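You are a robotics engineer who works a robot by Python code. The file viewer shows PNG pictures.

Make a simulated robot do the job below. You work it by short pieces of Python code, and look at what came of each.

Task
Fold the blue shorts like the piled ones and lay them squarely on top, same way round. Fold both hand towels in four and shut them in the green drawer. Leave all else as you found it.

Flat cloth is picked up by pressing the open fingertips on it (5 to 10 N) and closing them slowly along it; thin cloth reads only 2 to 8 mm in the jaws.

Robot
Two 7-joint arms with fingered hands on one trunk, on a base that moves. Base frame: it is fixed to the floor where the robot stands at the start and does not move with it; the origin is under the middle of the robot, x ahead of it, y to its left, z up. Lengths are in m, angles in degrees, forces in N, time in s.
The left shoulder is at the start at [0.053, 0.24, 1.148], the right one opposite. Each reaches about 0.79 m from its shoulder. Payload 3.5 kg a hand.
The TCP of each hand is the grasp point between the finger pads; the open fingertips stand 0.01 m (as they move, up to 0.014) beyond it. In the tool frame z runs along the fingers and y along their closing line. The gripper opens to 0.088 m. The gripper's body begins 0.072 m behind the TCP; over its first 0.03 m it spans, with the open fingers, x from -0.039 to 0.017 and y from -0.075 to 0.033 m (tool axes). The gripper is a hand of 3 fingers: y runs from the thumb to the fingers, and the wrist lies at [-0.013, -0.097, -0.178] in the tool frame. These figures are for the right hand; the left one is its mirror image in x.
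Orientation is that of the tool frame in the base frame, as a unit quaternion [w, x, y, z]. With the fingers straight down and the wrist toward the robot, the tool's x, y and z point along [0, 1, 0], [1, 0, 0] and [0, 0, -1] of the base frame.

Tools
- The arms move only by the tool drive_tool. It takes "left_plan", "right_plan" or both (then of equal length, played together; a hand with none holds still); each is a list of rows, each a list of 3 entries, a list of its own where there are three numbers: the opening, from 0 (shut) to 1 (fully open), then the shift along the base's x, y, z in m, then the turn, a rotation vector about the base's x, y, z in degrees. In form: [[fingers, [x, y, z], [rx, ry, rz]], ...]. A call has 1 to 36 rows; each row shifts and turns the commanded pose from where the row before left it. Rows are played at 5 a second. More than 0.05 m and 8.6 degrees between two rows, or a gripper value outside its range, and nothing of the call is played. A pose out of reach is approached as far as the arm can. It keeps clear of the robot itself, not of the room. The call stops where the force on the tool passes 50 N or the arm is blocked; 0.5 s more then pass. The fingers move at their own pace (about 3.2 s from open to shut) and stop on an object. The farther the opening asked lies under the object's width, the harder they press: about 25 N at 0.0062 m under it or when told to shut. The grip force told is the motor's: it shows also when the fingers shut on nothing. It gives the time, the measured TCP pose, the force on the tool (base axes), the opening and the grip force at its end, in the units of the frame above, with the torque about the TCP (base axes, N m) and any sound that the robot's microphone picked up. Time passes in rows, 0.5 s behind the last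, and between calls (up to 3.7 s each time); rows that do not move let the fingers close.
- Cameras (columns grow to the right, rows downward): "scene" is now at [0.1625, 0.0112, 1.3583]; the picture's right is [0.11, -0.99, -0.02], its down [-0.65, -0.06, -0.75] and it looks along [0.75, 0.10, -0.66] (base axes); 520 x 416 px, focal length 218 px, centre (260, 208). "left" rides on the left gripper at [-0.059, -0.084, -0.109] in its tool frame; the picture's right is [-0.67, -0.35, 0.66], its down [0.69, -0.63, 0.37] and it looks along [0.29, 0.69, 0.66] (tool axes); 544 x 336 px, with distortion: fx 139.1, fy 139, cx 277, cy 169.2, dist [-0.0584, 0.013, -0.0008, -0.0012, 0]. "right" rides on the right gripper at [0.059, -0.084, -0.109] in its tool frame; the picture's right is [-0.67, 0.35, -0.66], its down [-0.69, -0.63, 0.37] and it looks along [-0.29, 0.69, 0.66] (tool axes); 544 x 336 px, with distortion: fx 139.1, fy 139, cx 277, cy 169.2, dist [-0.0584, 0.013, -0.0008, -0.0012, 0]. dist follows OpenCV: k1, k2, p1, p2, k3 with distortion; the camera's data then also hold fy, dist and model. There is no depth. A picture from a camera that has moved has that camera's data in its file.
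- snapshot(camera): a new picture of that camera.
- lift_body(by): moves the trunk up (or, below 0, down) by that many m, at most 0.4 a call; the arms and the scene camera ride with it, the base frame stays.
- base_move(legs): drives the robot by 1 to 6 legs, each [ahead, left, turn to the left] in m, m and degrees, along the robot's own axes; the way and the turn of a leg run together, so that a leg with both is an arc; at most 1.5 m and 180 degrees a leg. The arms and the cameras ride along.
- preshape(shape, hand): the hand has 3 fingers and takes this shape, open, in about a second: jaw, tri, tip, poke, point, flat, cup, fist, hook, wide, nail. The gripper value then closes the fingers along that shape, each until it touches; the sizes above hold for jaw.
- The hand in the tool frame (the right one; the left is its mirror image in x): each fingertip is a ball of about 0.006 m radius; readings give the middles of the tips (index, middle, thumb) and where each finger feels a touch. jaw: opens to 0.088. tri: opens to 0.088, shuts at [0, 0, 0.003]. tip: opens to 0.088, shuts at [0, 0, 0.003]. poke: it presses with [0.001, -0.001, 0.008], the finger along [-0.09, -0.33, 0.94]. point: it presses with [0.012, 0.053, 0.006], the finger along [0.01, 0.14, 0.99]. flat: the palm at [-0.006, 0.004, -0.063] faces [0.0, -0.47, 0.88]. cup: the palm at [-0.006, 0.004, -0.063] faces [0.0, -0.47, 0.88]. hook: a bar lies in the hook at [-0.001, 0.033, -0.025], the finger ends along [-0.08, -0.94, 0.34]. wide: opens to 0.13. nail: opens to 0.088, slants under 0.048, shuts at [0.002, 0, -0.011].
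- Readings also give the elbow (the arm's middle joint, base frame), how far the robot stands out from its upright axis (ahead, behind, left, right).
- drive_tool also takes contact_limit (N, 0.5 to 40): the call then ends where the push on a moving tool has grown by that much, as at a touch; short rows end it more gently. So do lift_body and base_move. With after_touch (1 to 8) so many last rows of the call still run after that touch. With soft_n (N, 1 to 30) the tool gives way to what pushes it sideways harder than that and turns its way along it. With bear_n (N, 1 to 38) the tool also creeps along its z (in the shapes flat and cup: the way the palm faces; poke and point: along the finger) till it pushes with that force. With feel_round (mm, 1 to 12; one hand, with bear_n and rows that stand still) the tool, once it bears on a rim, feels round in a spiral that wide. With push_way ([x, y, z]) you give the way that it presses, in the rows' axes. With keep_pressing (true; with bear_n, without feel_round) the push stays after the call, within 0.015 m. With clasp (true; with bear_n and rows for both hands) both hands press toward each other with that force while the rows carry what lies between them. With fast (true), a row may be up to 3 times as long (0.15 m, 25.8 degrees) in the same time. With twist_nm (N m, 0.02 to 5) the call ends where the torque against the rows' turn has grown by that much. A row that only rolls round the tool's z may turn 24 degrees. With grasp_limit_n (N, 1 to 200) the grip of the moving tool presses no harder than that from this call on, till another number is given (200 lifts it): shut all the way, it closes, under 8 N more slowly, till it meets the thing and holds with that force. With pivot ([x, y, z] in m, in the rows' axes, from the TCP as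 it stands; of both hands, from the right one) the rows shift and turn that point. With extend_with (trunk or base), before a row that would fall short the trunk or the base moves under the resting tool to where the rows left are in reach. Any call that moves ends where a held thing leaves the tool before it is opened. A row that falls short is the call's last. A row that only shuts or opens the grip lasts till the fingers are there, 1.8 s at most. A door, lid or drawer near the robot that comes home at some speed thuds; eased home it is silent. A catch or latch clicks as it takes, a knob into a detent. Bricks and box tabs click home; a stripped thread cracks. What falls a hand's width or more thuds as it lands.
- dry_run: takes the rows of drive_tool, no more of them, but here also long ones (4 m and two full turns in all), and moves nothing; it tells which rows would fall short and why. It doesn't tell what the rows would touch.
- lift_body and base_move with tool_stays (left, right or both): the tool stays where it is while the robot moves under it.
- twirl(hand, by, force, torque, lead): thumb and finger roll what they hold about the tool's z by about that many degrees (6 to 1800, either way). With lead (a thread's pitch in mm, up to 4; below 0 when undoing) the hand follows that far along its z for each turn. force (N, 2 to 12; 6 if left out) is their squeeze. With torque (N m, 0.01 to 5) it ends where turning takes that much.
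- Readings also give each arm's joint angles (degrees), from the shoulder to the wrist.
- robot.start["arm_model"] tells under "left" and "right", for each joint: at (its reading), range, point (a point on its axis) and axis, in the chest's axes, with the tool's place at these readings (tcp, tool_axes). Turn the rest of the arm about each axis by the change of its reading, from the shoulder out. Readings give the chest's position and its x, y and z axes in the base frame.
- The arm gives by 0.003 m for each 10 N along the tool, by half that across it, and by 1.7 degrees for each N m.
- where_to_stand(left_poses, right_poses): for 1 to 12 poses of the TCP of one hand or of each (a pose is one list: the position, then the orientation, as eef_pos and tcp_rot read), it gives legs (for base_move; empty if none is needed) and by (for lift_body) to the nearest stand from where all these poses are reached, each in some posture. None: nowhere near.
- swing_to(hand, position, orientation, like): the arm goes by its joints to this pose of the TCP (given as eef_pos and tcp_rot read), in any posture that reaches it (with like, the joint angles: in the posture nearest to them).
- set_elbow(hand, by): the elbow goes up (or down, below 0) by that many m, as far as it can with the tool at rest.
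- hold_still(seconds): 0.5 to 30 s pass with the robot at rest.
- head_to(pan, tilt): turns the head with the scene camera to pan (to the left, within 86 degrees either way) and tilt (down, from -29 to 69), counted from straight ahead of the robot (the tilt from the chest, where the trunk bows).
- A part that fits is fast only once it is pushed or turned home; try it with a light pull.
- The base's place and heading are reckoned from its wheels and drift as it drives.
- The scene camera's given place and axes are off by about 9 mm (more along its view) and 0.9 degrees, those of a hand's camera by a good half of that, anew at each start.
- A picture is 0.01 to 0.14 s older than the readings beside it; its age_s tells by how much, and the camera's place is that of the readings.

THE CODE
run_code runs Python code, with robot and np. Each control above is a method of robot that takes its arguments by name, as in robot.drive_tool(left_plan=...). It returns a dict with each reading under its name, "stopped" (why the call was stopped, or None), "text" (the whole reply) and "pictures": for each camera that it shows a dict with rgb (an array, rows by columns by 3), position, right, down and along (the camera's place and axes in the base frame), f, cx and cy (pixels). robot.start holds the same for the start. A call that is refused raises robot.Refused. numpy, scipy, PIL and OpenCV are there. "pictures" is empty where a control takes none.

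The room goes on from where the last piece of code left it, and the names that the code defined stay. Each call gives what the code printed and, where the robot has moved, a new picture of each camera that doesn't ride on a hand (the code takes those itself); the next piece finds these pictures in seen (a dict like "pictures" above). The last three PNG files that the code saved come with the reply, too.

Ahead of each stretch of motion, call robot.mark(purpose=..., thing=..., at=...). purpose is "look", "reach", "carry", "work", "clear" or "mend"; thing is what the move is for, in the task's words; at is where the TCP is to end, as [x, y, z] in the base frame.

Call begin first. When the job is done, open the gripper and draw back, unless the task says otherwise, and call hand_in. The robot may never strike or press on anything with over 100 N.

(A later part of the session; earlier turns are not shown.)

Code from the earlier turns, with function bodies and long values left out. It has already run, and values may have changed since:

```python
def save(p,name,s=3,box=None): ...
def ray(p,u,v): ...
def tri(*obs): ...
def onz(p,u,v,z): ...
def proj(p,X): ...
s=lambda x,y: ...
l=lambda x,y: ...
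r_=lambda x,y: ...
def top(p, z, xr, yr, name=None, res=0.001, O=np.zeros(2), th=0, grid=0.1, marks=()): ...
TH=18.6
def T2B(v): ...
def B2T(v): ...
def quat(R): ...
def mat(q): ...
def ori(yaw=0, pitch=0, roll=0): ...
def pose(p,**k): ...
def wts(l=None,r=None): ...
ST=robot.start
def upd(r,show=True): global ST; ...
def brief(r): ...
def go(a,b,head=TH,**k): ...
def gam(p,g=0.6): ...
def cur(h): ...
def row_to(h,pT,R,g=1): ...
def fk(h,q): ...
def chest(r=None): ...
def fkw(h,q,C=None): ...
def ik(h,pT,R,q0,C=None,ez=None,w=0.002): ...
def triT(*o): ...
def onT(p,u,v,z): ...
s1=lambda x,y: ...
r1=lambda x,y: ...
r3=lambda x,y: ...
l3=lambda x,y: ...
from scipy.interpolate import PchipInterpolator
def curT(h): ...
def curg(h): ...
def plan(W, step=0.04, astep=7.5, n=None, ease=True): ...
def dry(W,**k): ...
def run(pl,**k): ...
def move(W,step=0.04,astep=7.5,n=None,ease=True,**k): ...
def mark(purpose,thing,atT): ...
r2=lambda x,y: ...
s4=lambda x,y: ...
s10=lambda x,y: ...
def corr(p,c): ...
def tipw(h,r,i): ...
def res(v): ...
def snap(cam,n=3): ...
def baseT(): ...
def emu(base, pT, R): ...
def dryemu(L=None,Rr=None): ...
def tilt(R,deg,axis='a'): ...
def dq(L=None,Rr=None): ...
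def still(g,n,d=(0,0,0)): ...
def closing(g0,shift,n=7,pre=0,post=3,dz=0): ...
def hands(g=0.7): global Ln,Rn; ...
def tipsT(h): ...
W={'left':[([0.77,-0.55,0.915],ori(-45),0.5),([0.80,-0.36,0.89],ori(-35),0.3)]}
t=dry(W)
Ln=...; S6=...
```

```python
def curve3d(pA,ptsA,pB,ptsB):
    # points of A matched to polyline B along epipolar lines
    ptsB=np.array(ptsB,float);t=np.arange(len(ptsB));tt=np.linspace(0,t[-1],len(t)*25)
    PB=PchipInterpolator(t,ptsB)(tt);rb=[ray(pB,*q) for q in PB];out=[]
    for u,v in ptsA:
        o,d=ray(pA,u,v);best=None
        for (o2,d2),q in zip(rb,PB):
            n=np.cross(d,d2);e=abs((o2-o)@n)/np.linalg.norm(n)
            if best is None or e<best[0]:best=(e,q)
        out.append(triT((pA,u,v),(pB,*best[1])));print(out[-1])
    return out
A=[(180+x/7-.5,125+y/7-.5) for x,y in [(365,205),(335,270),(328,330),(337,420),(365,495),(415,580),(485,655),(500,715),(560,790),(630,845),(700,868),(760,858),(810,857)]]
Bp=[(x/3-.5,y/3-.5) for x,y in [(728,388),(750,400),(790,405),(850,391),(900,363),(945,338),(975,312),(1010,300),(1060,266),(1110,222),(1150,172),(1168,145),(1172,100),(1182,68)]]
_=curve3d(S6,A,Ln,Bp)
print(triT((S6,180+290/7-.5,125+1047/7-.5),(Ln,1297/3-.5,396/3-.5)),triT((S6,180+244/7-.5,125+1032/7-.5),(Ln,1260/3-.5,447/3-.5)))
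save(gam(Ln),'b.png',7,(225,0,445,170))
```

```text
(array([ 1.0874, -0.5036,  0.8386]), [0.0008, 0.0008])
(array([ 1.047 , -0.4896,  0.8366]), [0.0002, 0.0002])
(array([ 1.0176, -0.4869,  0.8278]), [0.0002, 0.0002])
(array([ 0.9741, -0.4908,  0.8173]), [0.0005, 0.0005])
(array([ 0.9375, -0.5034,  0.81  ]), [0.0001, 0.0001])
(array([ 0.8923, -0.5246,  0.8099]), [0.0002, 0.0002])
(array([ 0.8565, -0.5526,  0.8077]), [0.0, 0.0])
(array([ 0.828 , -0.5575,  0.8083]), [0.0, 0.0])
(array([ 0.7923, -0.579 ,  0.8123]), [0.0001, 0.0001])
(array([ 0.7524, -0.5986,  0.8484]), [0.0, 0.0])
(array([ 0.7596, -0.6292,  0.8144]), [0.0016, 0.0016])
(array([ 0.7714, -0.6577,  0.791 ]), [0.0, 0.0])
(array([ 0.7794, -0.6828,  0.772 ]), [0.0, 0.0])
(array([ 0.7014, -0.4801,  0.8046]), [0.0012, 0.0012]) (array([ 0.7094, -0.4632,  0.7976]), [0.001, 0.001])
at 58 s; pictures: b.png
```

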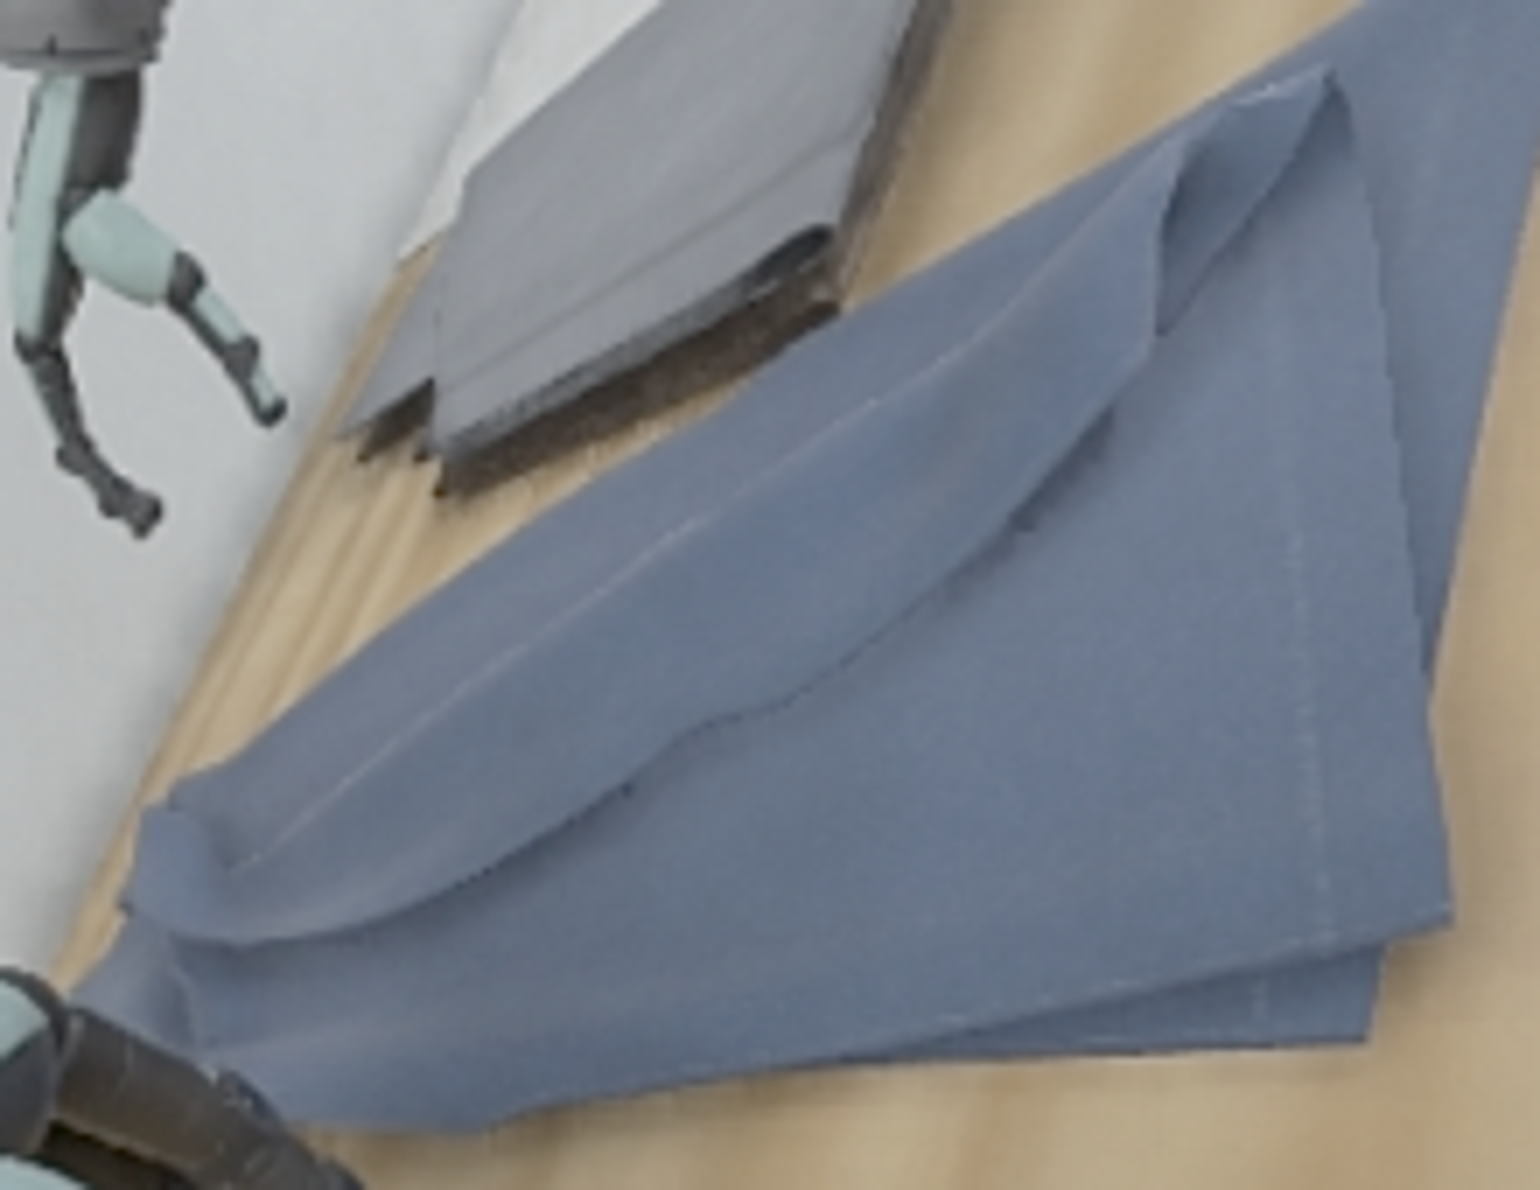

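```python
W={'right':[([1.035,-0.56,0.895],ori(62),0.8),([1.018,-0.502,0.86],ori(82,-4),0.8),([1.018,-0.502,0.821],ori(82,-5),0.8)]}
t=dry(W,step=0.03)
if t.startswith('every'):
    mark('mend','blue shorts',[1.018,-0.502,0.821])
    r=move(W,step=0.03)
    hands();save(gam(Ln),'b.png',7,(215,20,405,170));print(np.round(tipsT('right'),4))
```

```text
11 rows: every row is in reach
t 61.4 stopped None
left T [ 0.7997 -0.3592  0.8902] F [-0.1 -0.4 -0.7] open 0.0255 grip 0.1 elb [ 0.558 -0.08   1.17 ] q [91.3, 47.3, -92.4, 111.6, 72.5, -42.9, 49.1]
right T [ 1.0183 -0.5012  0.8213] F [-0.7  1.2  2.3] open 0.0699 grip 0.1 elb [ 0.852 -0.792  1.121] q [75.8, 56.7, -85.1, 73.5, 122.8, -45.5, -24.7]
   right joints allow a turn about the tool's z of : [10.0, -50.0]
[[ 1.0183 -0.4605  0.8138]
 [ 1.0336 -0.4639  0.8154]
 [ 1.0126 -0.5429  0.8222]]
at 61 s; pictures: scene, h.png, b.png
```

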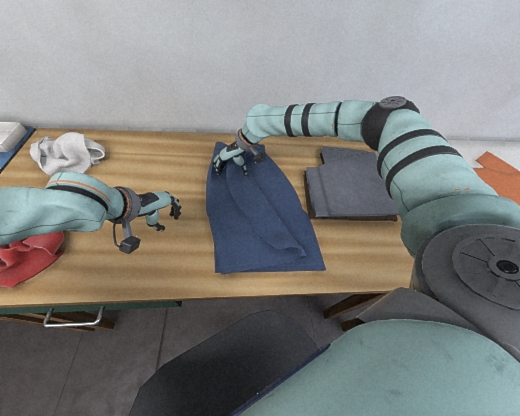

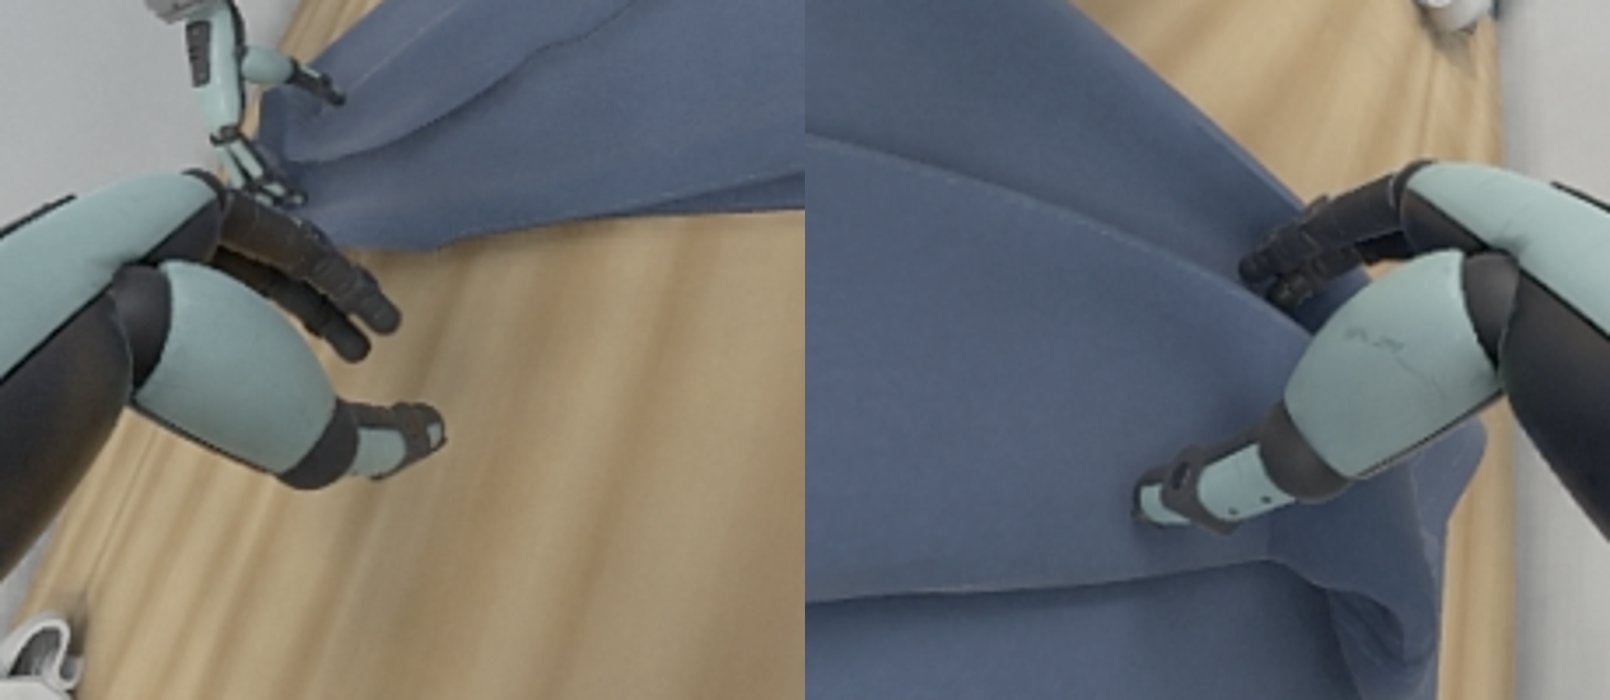

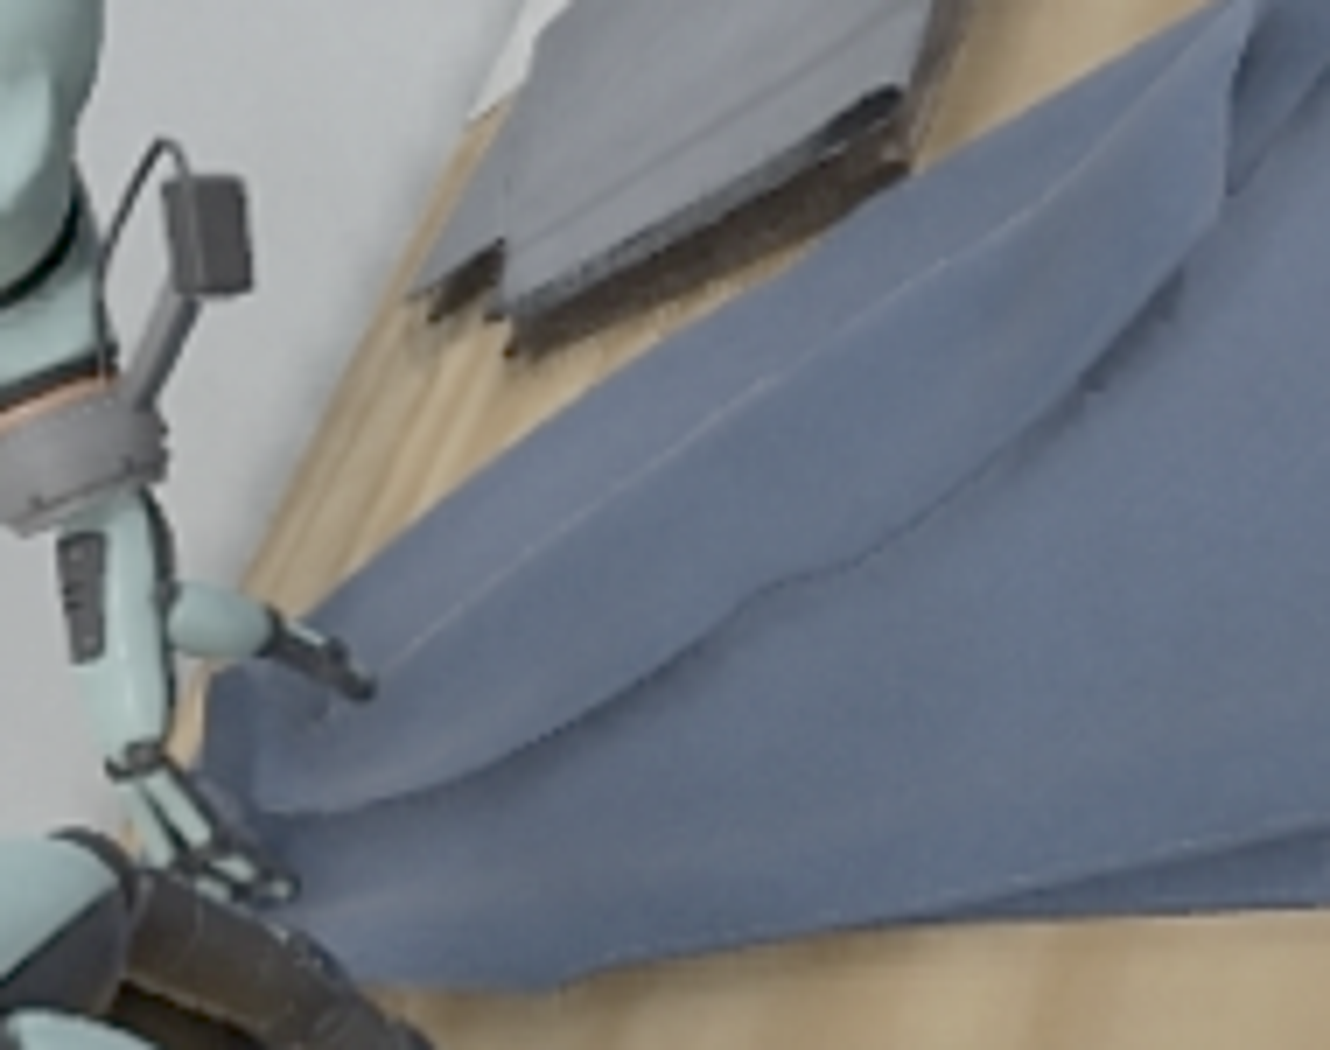

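```python
mark('mend','blue shorts',[1.018,-0.512,0.821])
r=move({'right':[([1.018,-0.512,0.821],ori(82,-2),0.0)]},n=13,ease=False)
r=run({'right_plan':still(0,2)}) if ST['right_grip_force']<15 else r
hands();save(gam(Ln),'b.png',7,(215,20,405,170))
```

```text
t 64.5 stopped None
left T [ 0.7996 -0.3593  0.8903] F [ 0.2 -0.7 -0.7] open 0.0255 grip 0.0 elb [ 0.558 -0.08   1.17 ] q [91.5, 47.4, -92.3, 111.7, 72.6, -43.0, 49.1]
right T [ 1.018  -0.5128  0.8211] F [-0.4  2.   1.4] open 0.0 grip 9.7 elb [ 0.848 -0.81   1.121] q [74.0, 59.9, -84.5, 76.3, 124.8, -41.5, -29.6]
   right joints allow a turn about the tool's z of : [10.0, -50.0]
t 65.0 stopped None
left T [ 0.7997 -0.3593  0.8902] F [ 0.3 -0.7 -0.8] open 0.0255 grip 0.0 elb [ 0.558 -0.08   1.17 ] q [91.5, 47.4, -92.3, 111.7, 72.6, -43.0, 49.1]
right T [ 1.0182 -0.5129  0.821 ] F [-0.1  1.8  1.4] open 0.0 grip 25.6 elb [ 0.848 -0.81   1.121] q [74.0, 59.9, -84.5, 76.3, 124.8, -41.5, -29.6]
   left_mean force : [0.44, -0.53, -0.83]
   right_mean force : [-0.82, 1.71, 1.46]
   right joints allow a turn about the tool's z of : [10.0, -50.0]
at 65 s; pictures: scene, h.png, b.png
```

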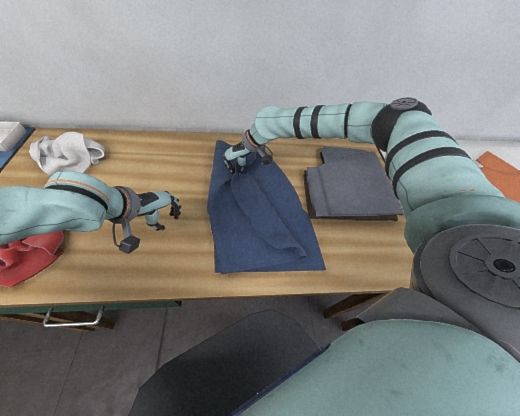

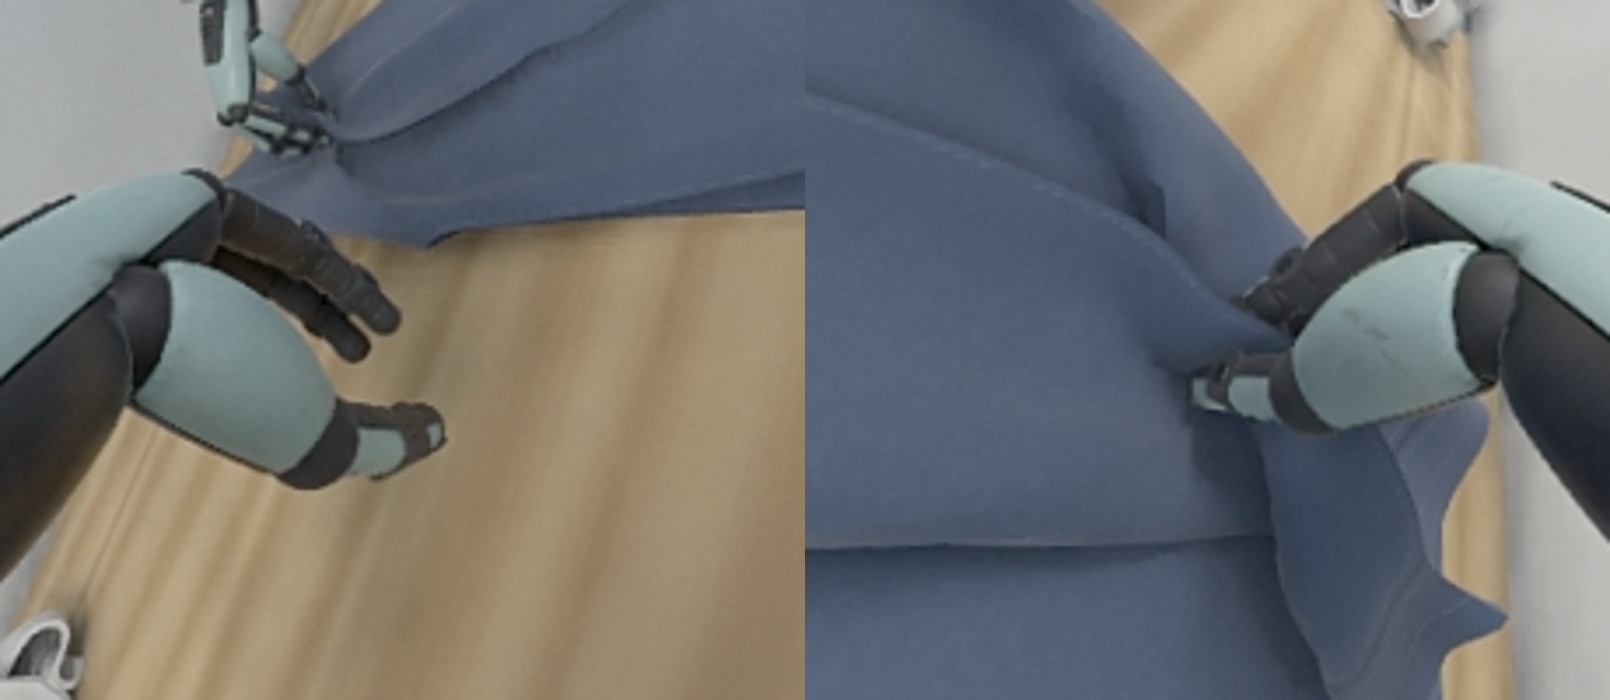

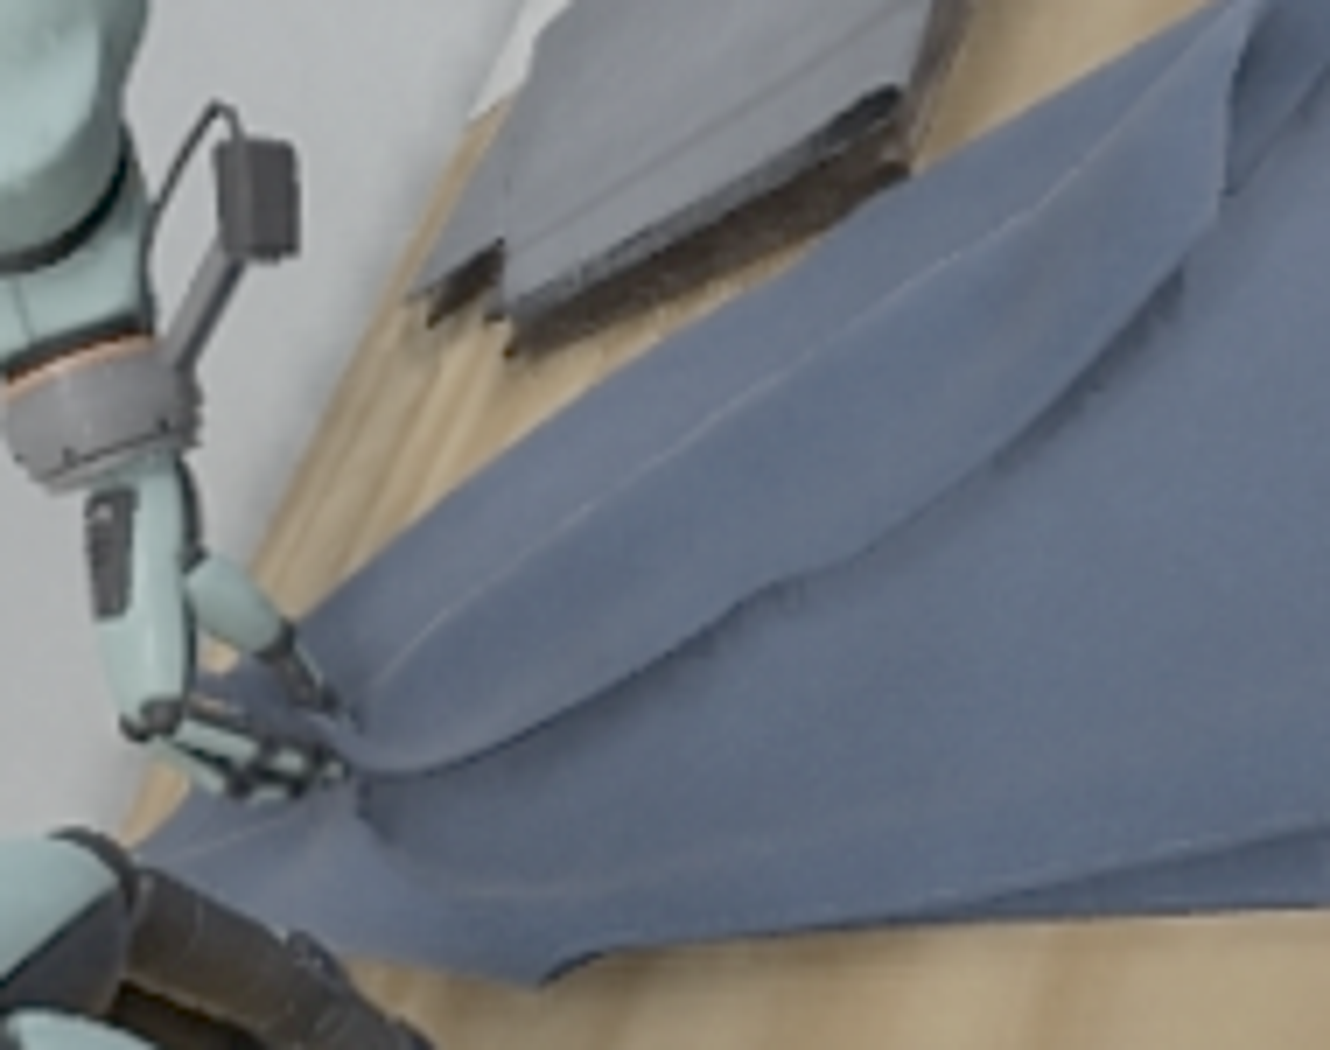

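```python
W={'right':[([1.016,-0.525,0.865],tilt(ori(80),5)),([1.012,-0.575,0.905],tilt(ori(72),20))]}
t=dry(W,step=0.025)
mark('mend','blue shorts',[1.012,-0.575,0.905])
r=move(W,step=0.025)
hands();save(gam(Ln),'b.png',6,(200,0,460,170));S6=snap('scene');save(gam(S6),'a.png',7,(180,110,360,290))
```

```text
5 rows: every row is in reach
t 67.3 stopped None
left T [ 0.7998 -0.3597  0.8903] F [-0.  -0.7 -0.7] open 0.0255 grip 0.1 elb [ 0.558 -0.08   1.17 ] q [91.5, 47.4, -92.3, 111.6, 72.7, -43.0, 49.0]
right T [ 1.0113 -0.5748  0.9047] F [-0.6  0.6 -0.4] open 0.0 grip 25.1 elb [ 0.796 -0.918  1.13 ] q [54.6, 79.3, -61.5, 92.0, 145.2, -33.4, -46.3]
   right joints allow a turn about the tool's z of : [20.0, -220.0]
at 67 s; pictures: scene, h.png, b.png, a.png
```

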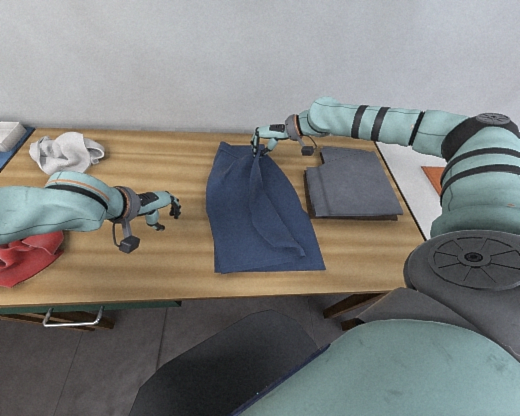

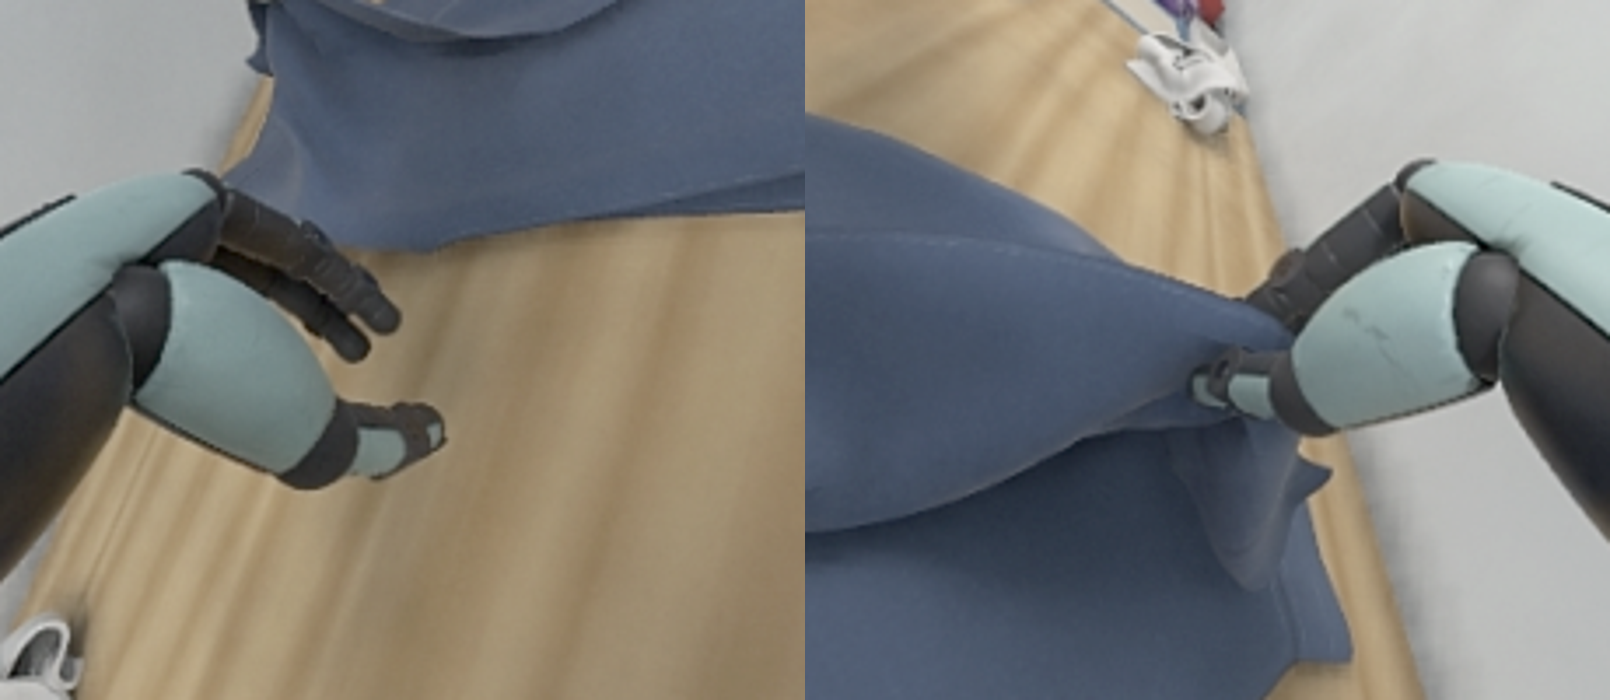

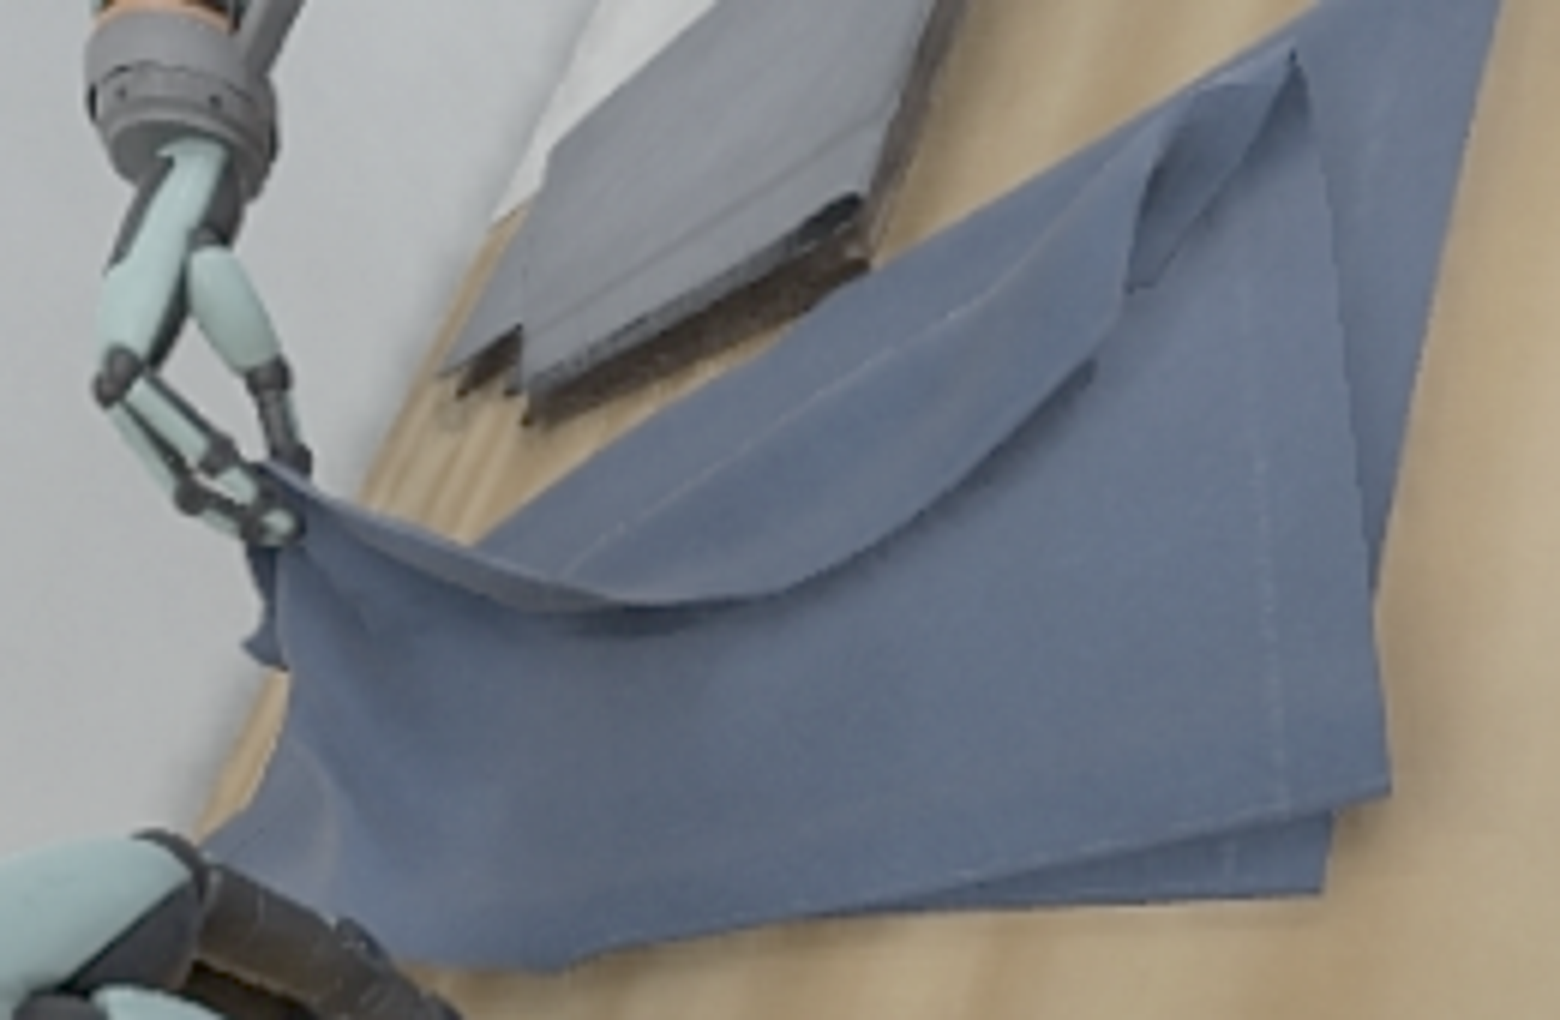

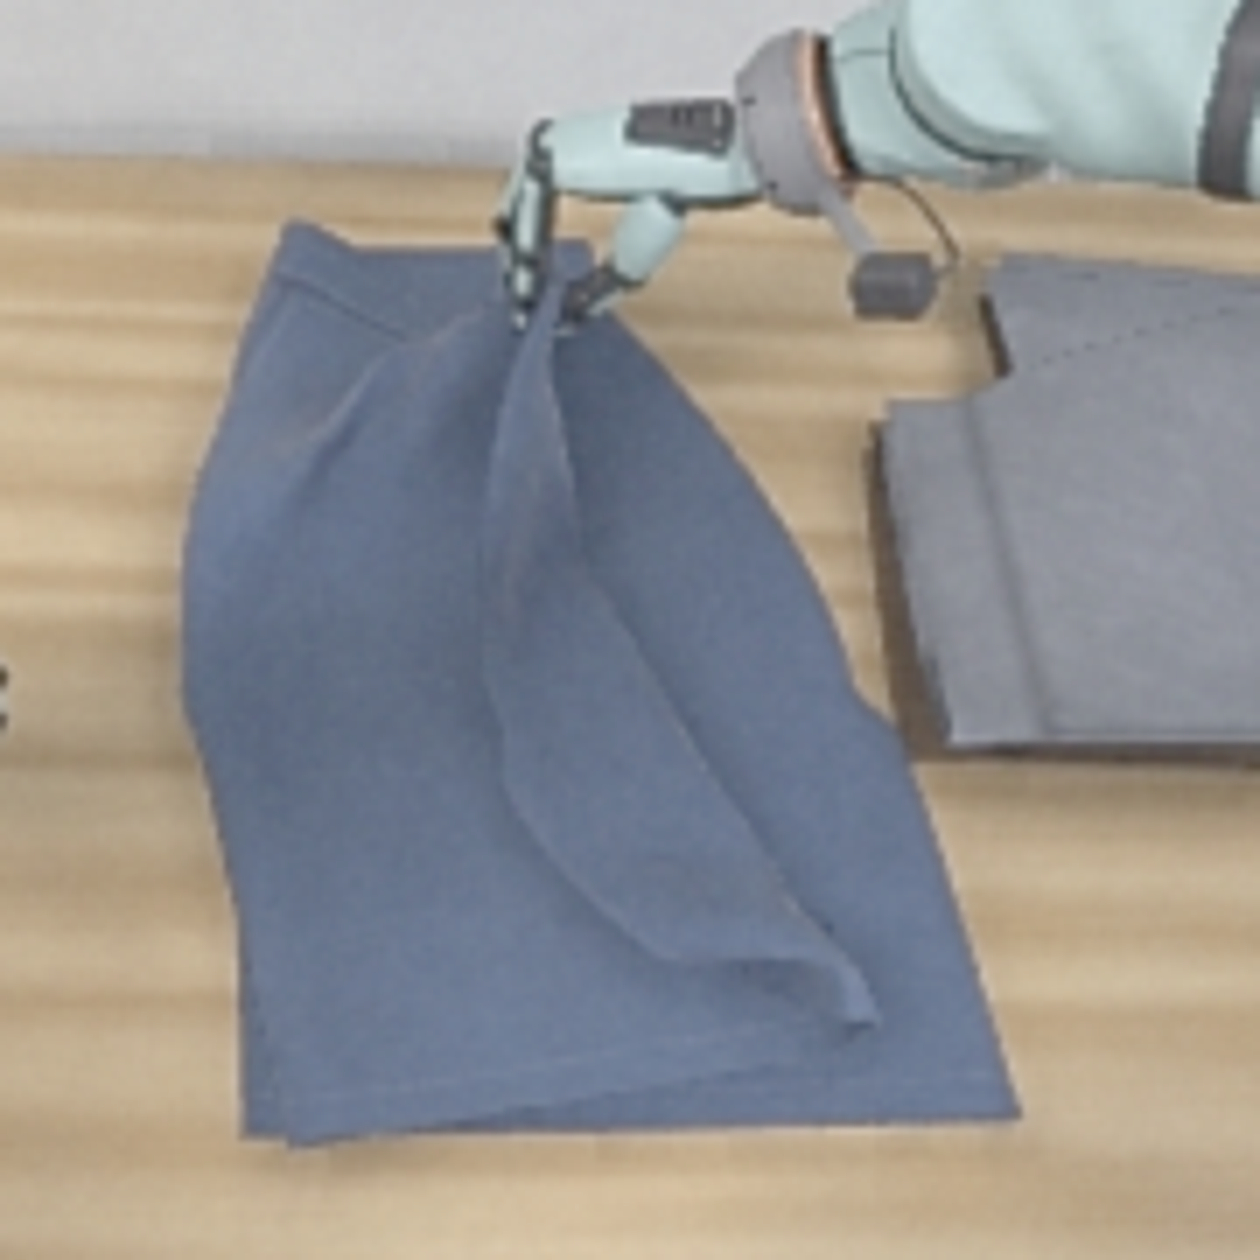

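```python
W={'right':[([1.05,-0.605,0.905],tilt(ori(68),28)),([1.072,-0.63,0.865],tilt(ori(64),33)),([1.064,-0.634,0.828],tilt(ori(62),35))]}
t=dry(W,step=0.02)
mark('mend','blue shorts',[1.064,-0.634,0.828])
r=move(W,step=0.02)
hands();save(gam(Ln),'b.png',6,(200,0,460,170));S6=snap('scene');save(gam(S6),'a.png',7,(180,110,360,290))
```

```text
8 rows: every row is in reach
t 69.2 stopped None
left T [ 0.7996 -0.3596  0.8905] F [ 0.1  0.2 -0.8] open 0.0255 grip 0.0 elb [ 0.558 -0.08   1.17 ] q [91.4, 47.4, -92.4, 111.5, 72.7, -42.9, 49.0]
right T [ 1.0635 -0.6338  0.8292] F [ 0.3 -0.1  3.1] open 0.0 grip 24.7 elb [ 0.758 -0.892  0.991] q [29.3, 54.5, -19.3, 62.7, 146.7, -57.7, -54.6]
   right joints allow a turn about the tool's z of : [40.0, -30.0]
at 70 s; pictures: scene, h.png, b.png, a.png
```

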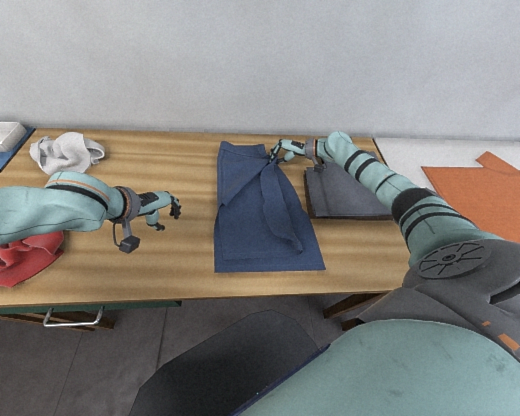

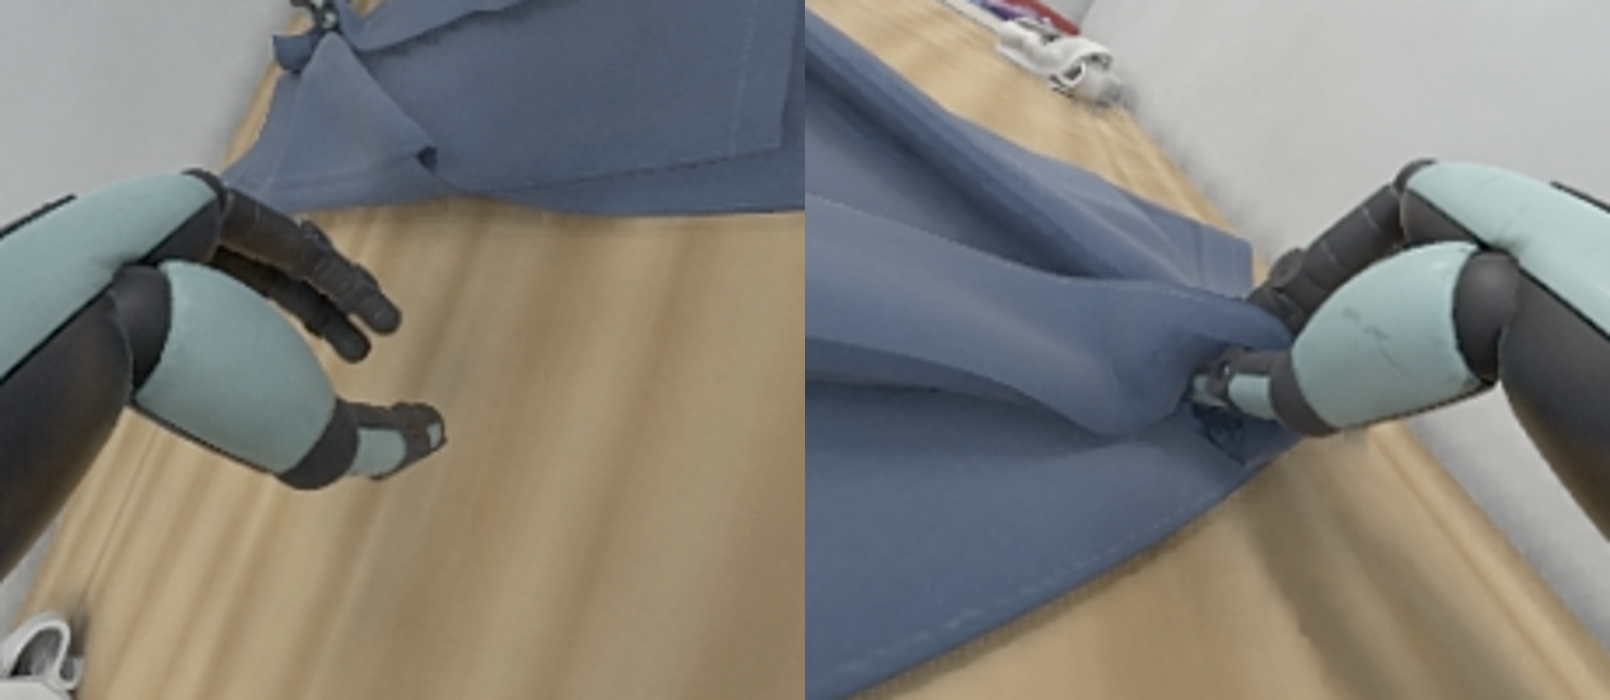

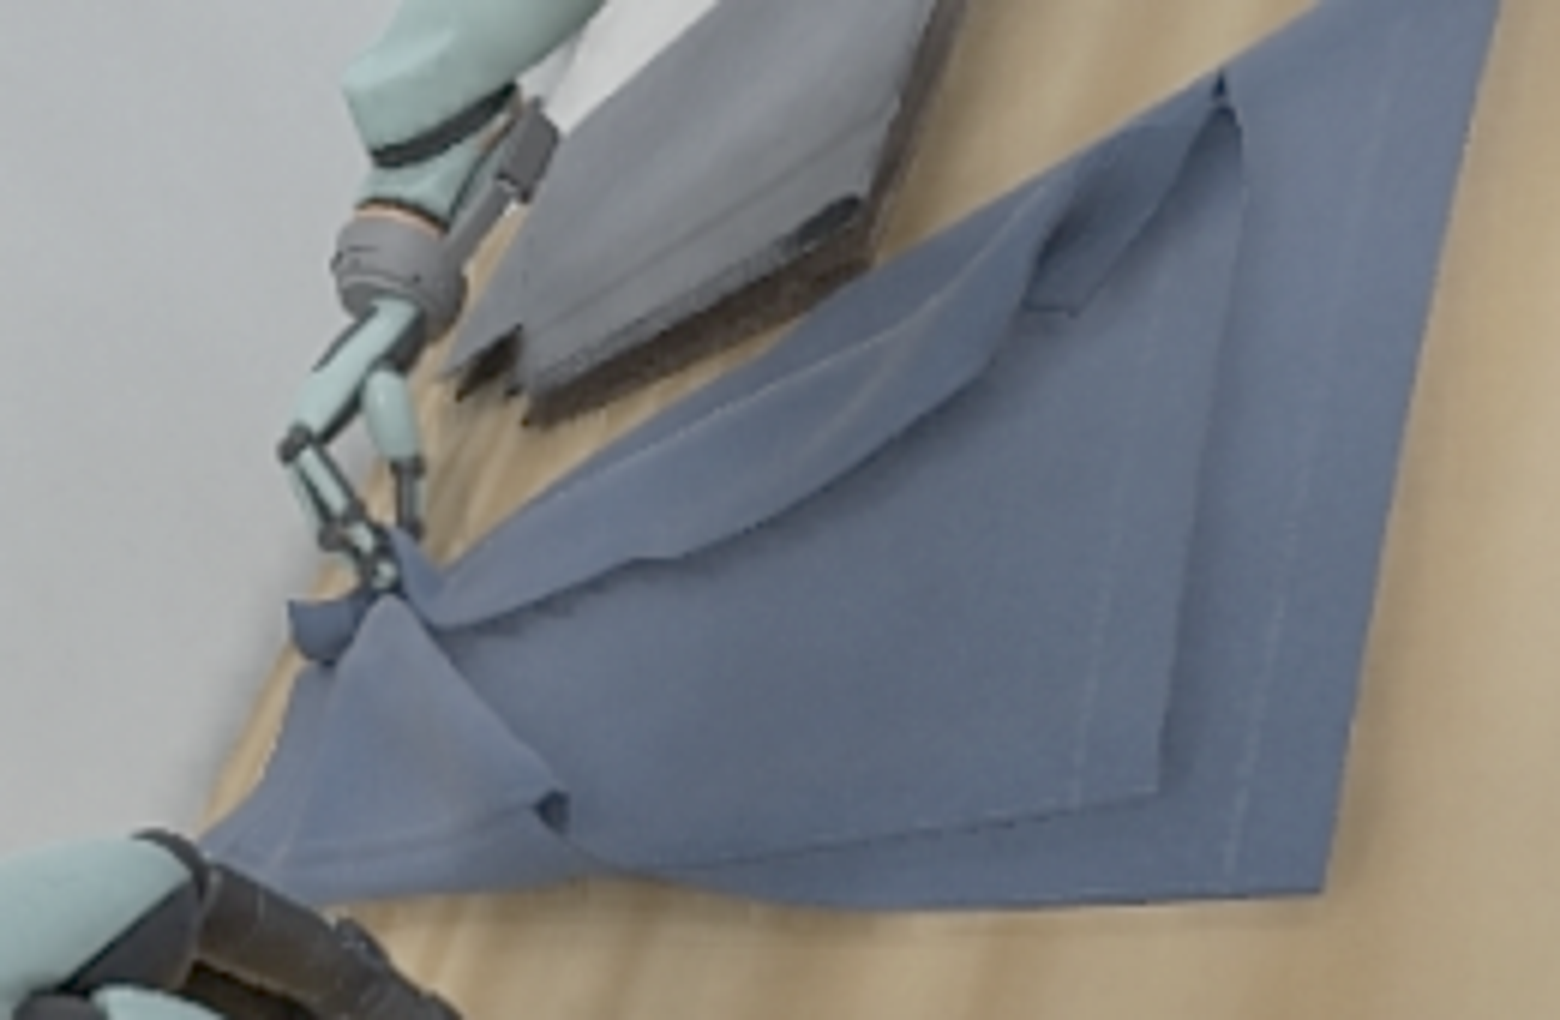

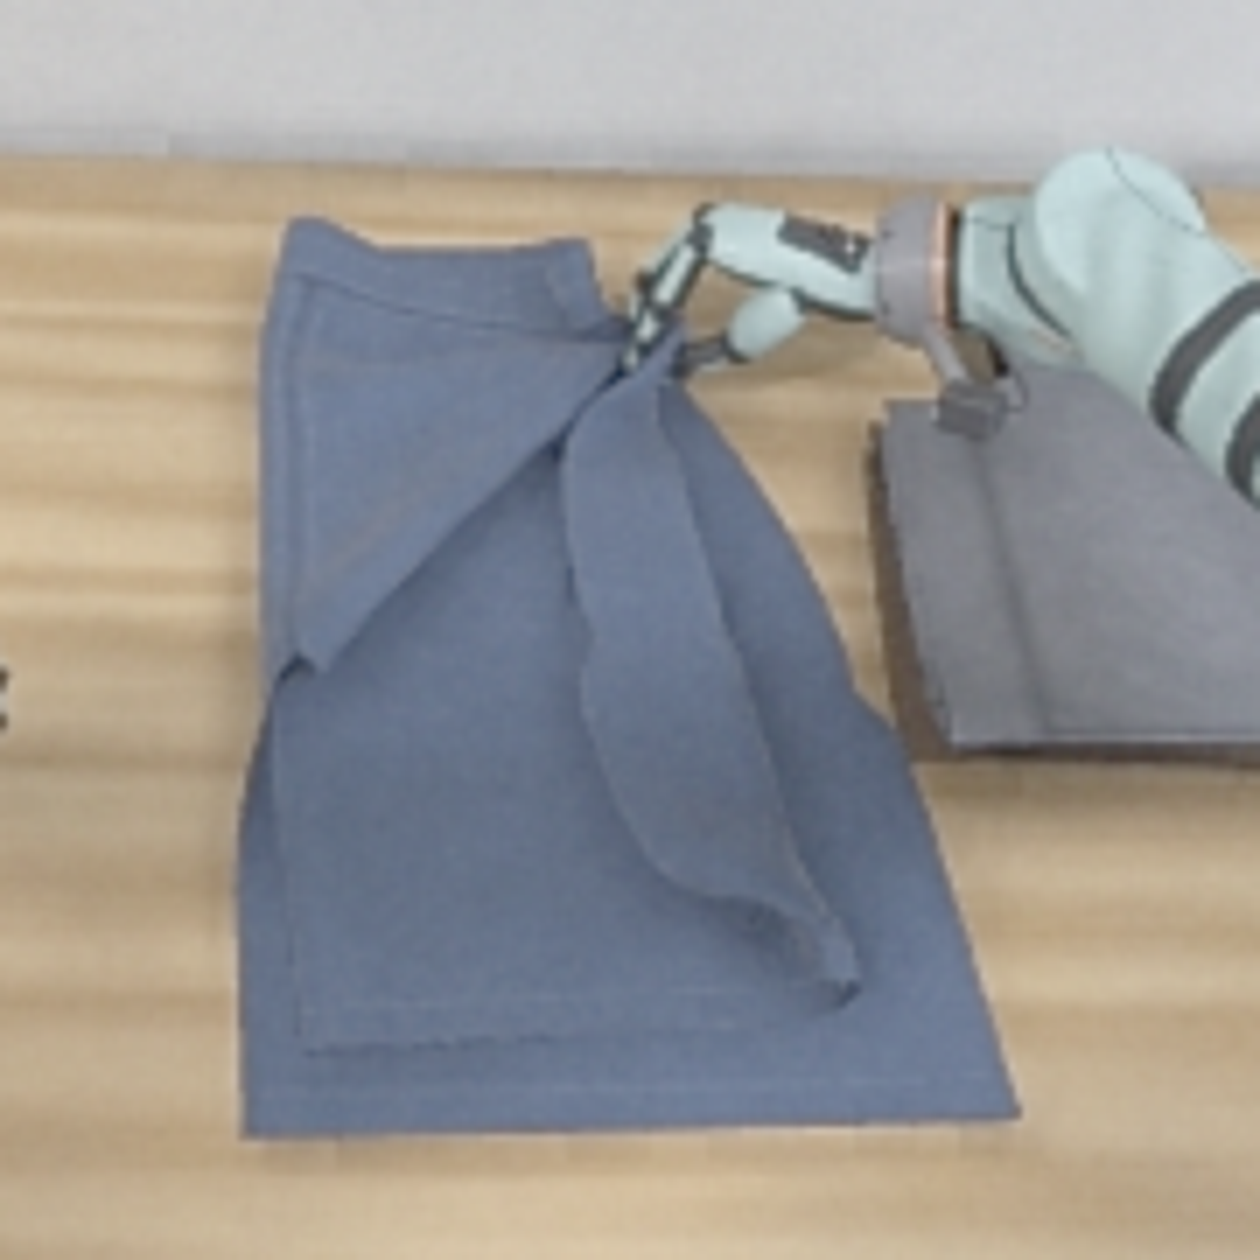

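```python
W={'right':[([1.045,-0.61,0.83],tilt(ori(66),22),0.0),([1.035,-0.595,0.828],tilt(ori(70),12),0.0),([1.035,-0.595,0.83],tilt(ori(70),10),0.3),([1.035,-0.595,0.832],None,0.3)]}
pl=plan({'right':W['right'][:2]},step=0.012,astep=5)
pl['right_plan']+=still(0.3,1)
mark('mend','blue shorts',[1.035,-0.595,0.828])
r=run(pl)
hands();save(gam(Ln),'b.png',6,(200,0,460,170));S6=snap('scene');save(gam(S6),'a.png',7,(180,110,360,290))
```

```text
t 72.2 stopped None
left T [ 0.7997 -0.3595  0.8902] F [-0.3  0.7 -0.8] open 0.0255 grip 0.1 elb [ 0.558 -0.08   1.17 ] q [91.5, 47.4, -92.3, 111.6, 72.7, -43.0, 49.0]
right T [ 1.0354 -0.5951  0.8266] F [-0.  -0.4  1.5] open 0.029 grip 14.7 elb [ 0.783 -0.896  1.036] q [38.3, 62.7, -36.2, 79.7, 117.5, -50.0, -30.8]
   right joints allow a turn about the tool's z of : [20.0, -70.0]
at 73 s; pictures: scene, h.png, b.png, a.png
```

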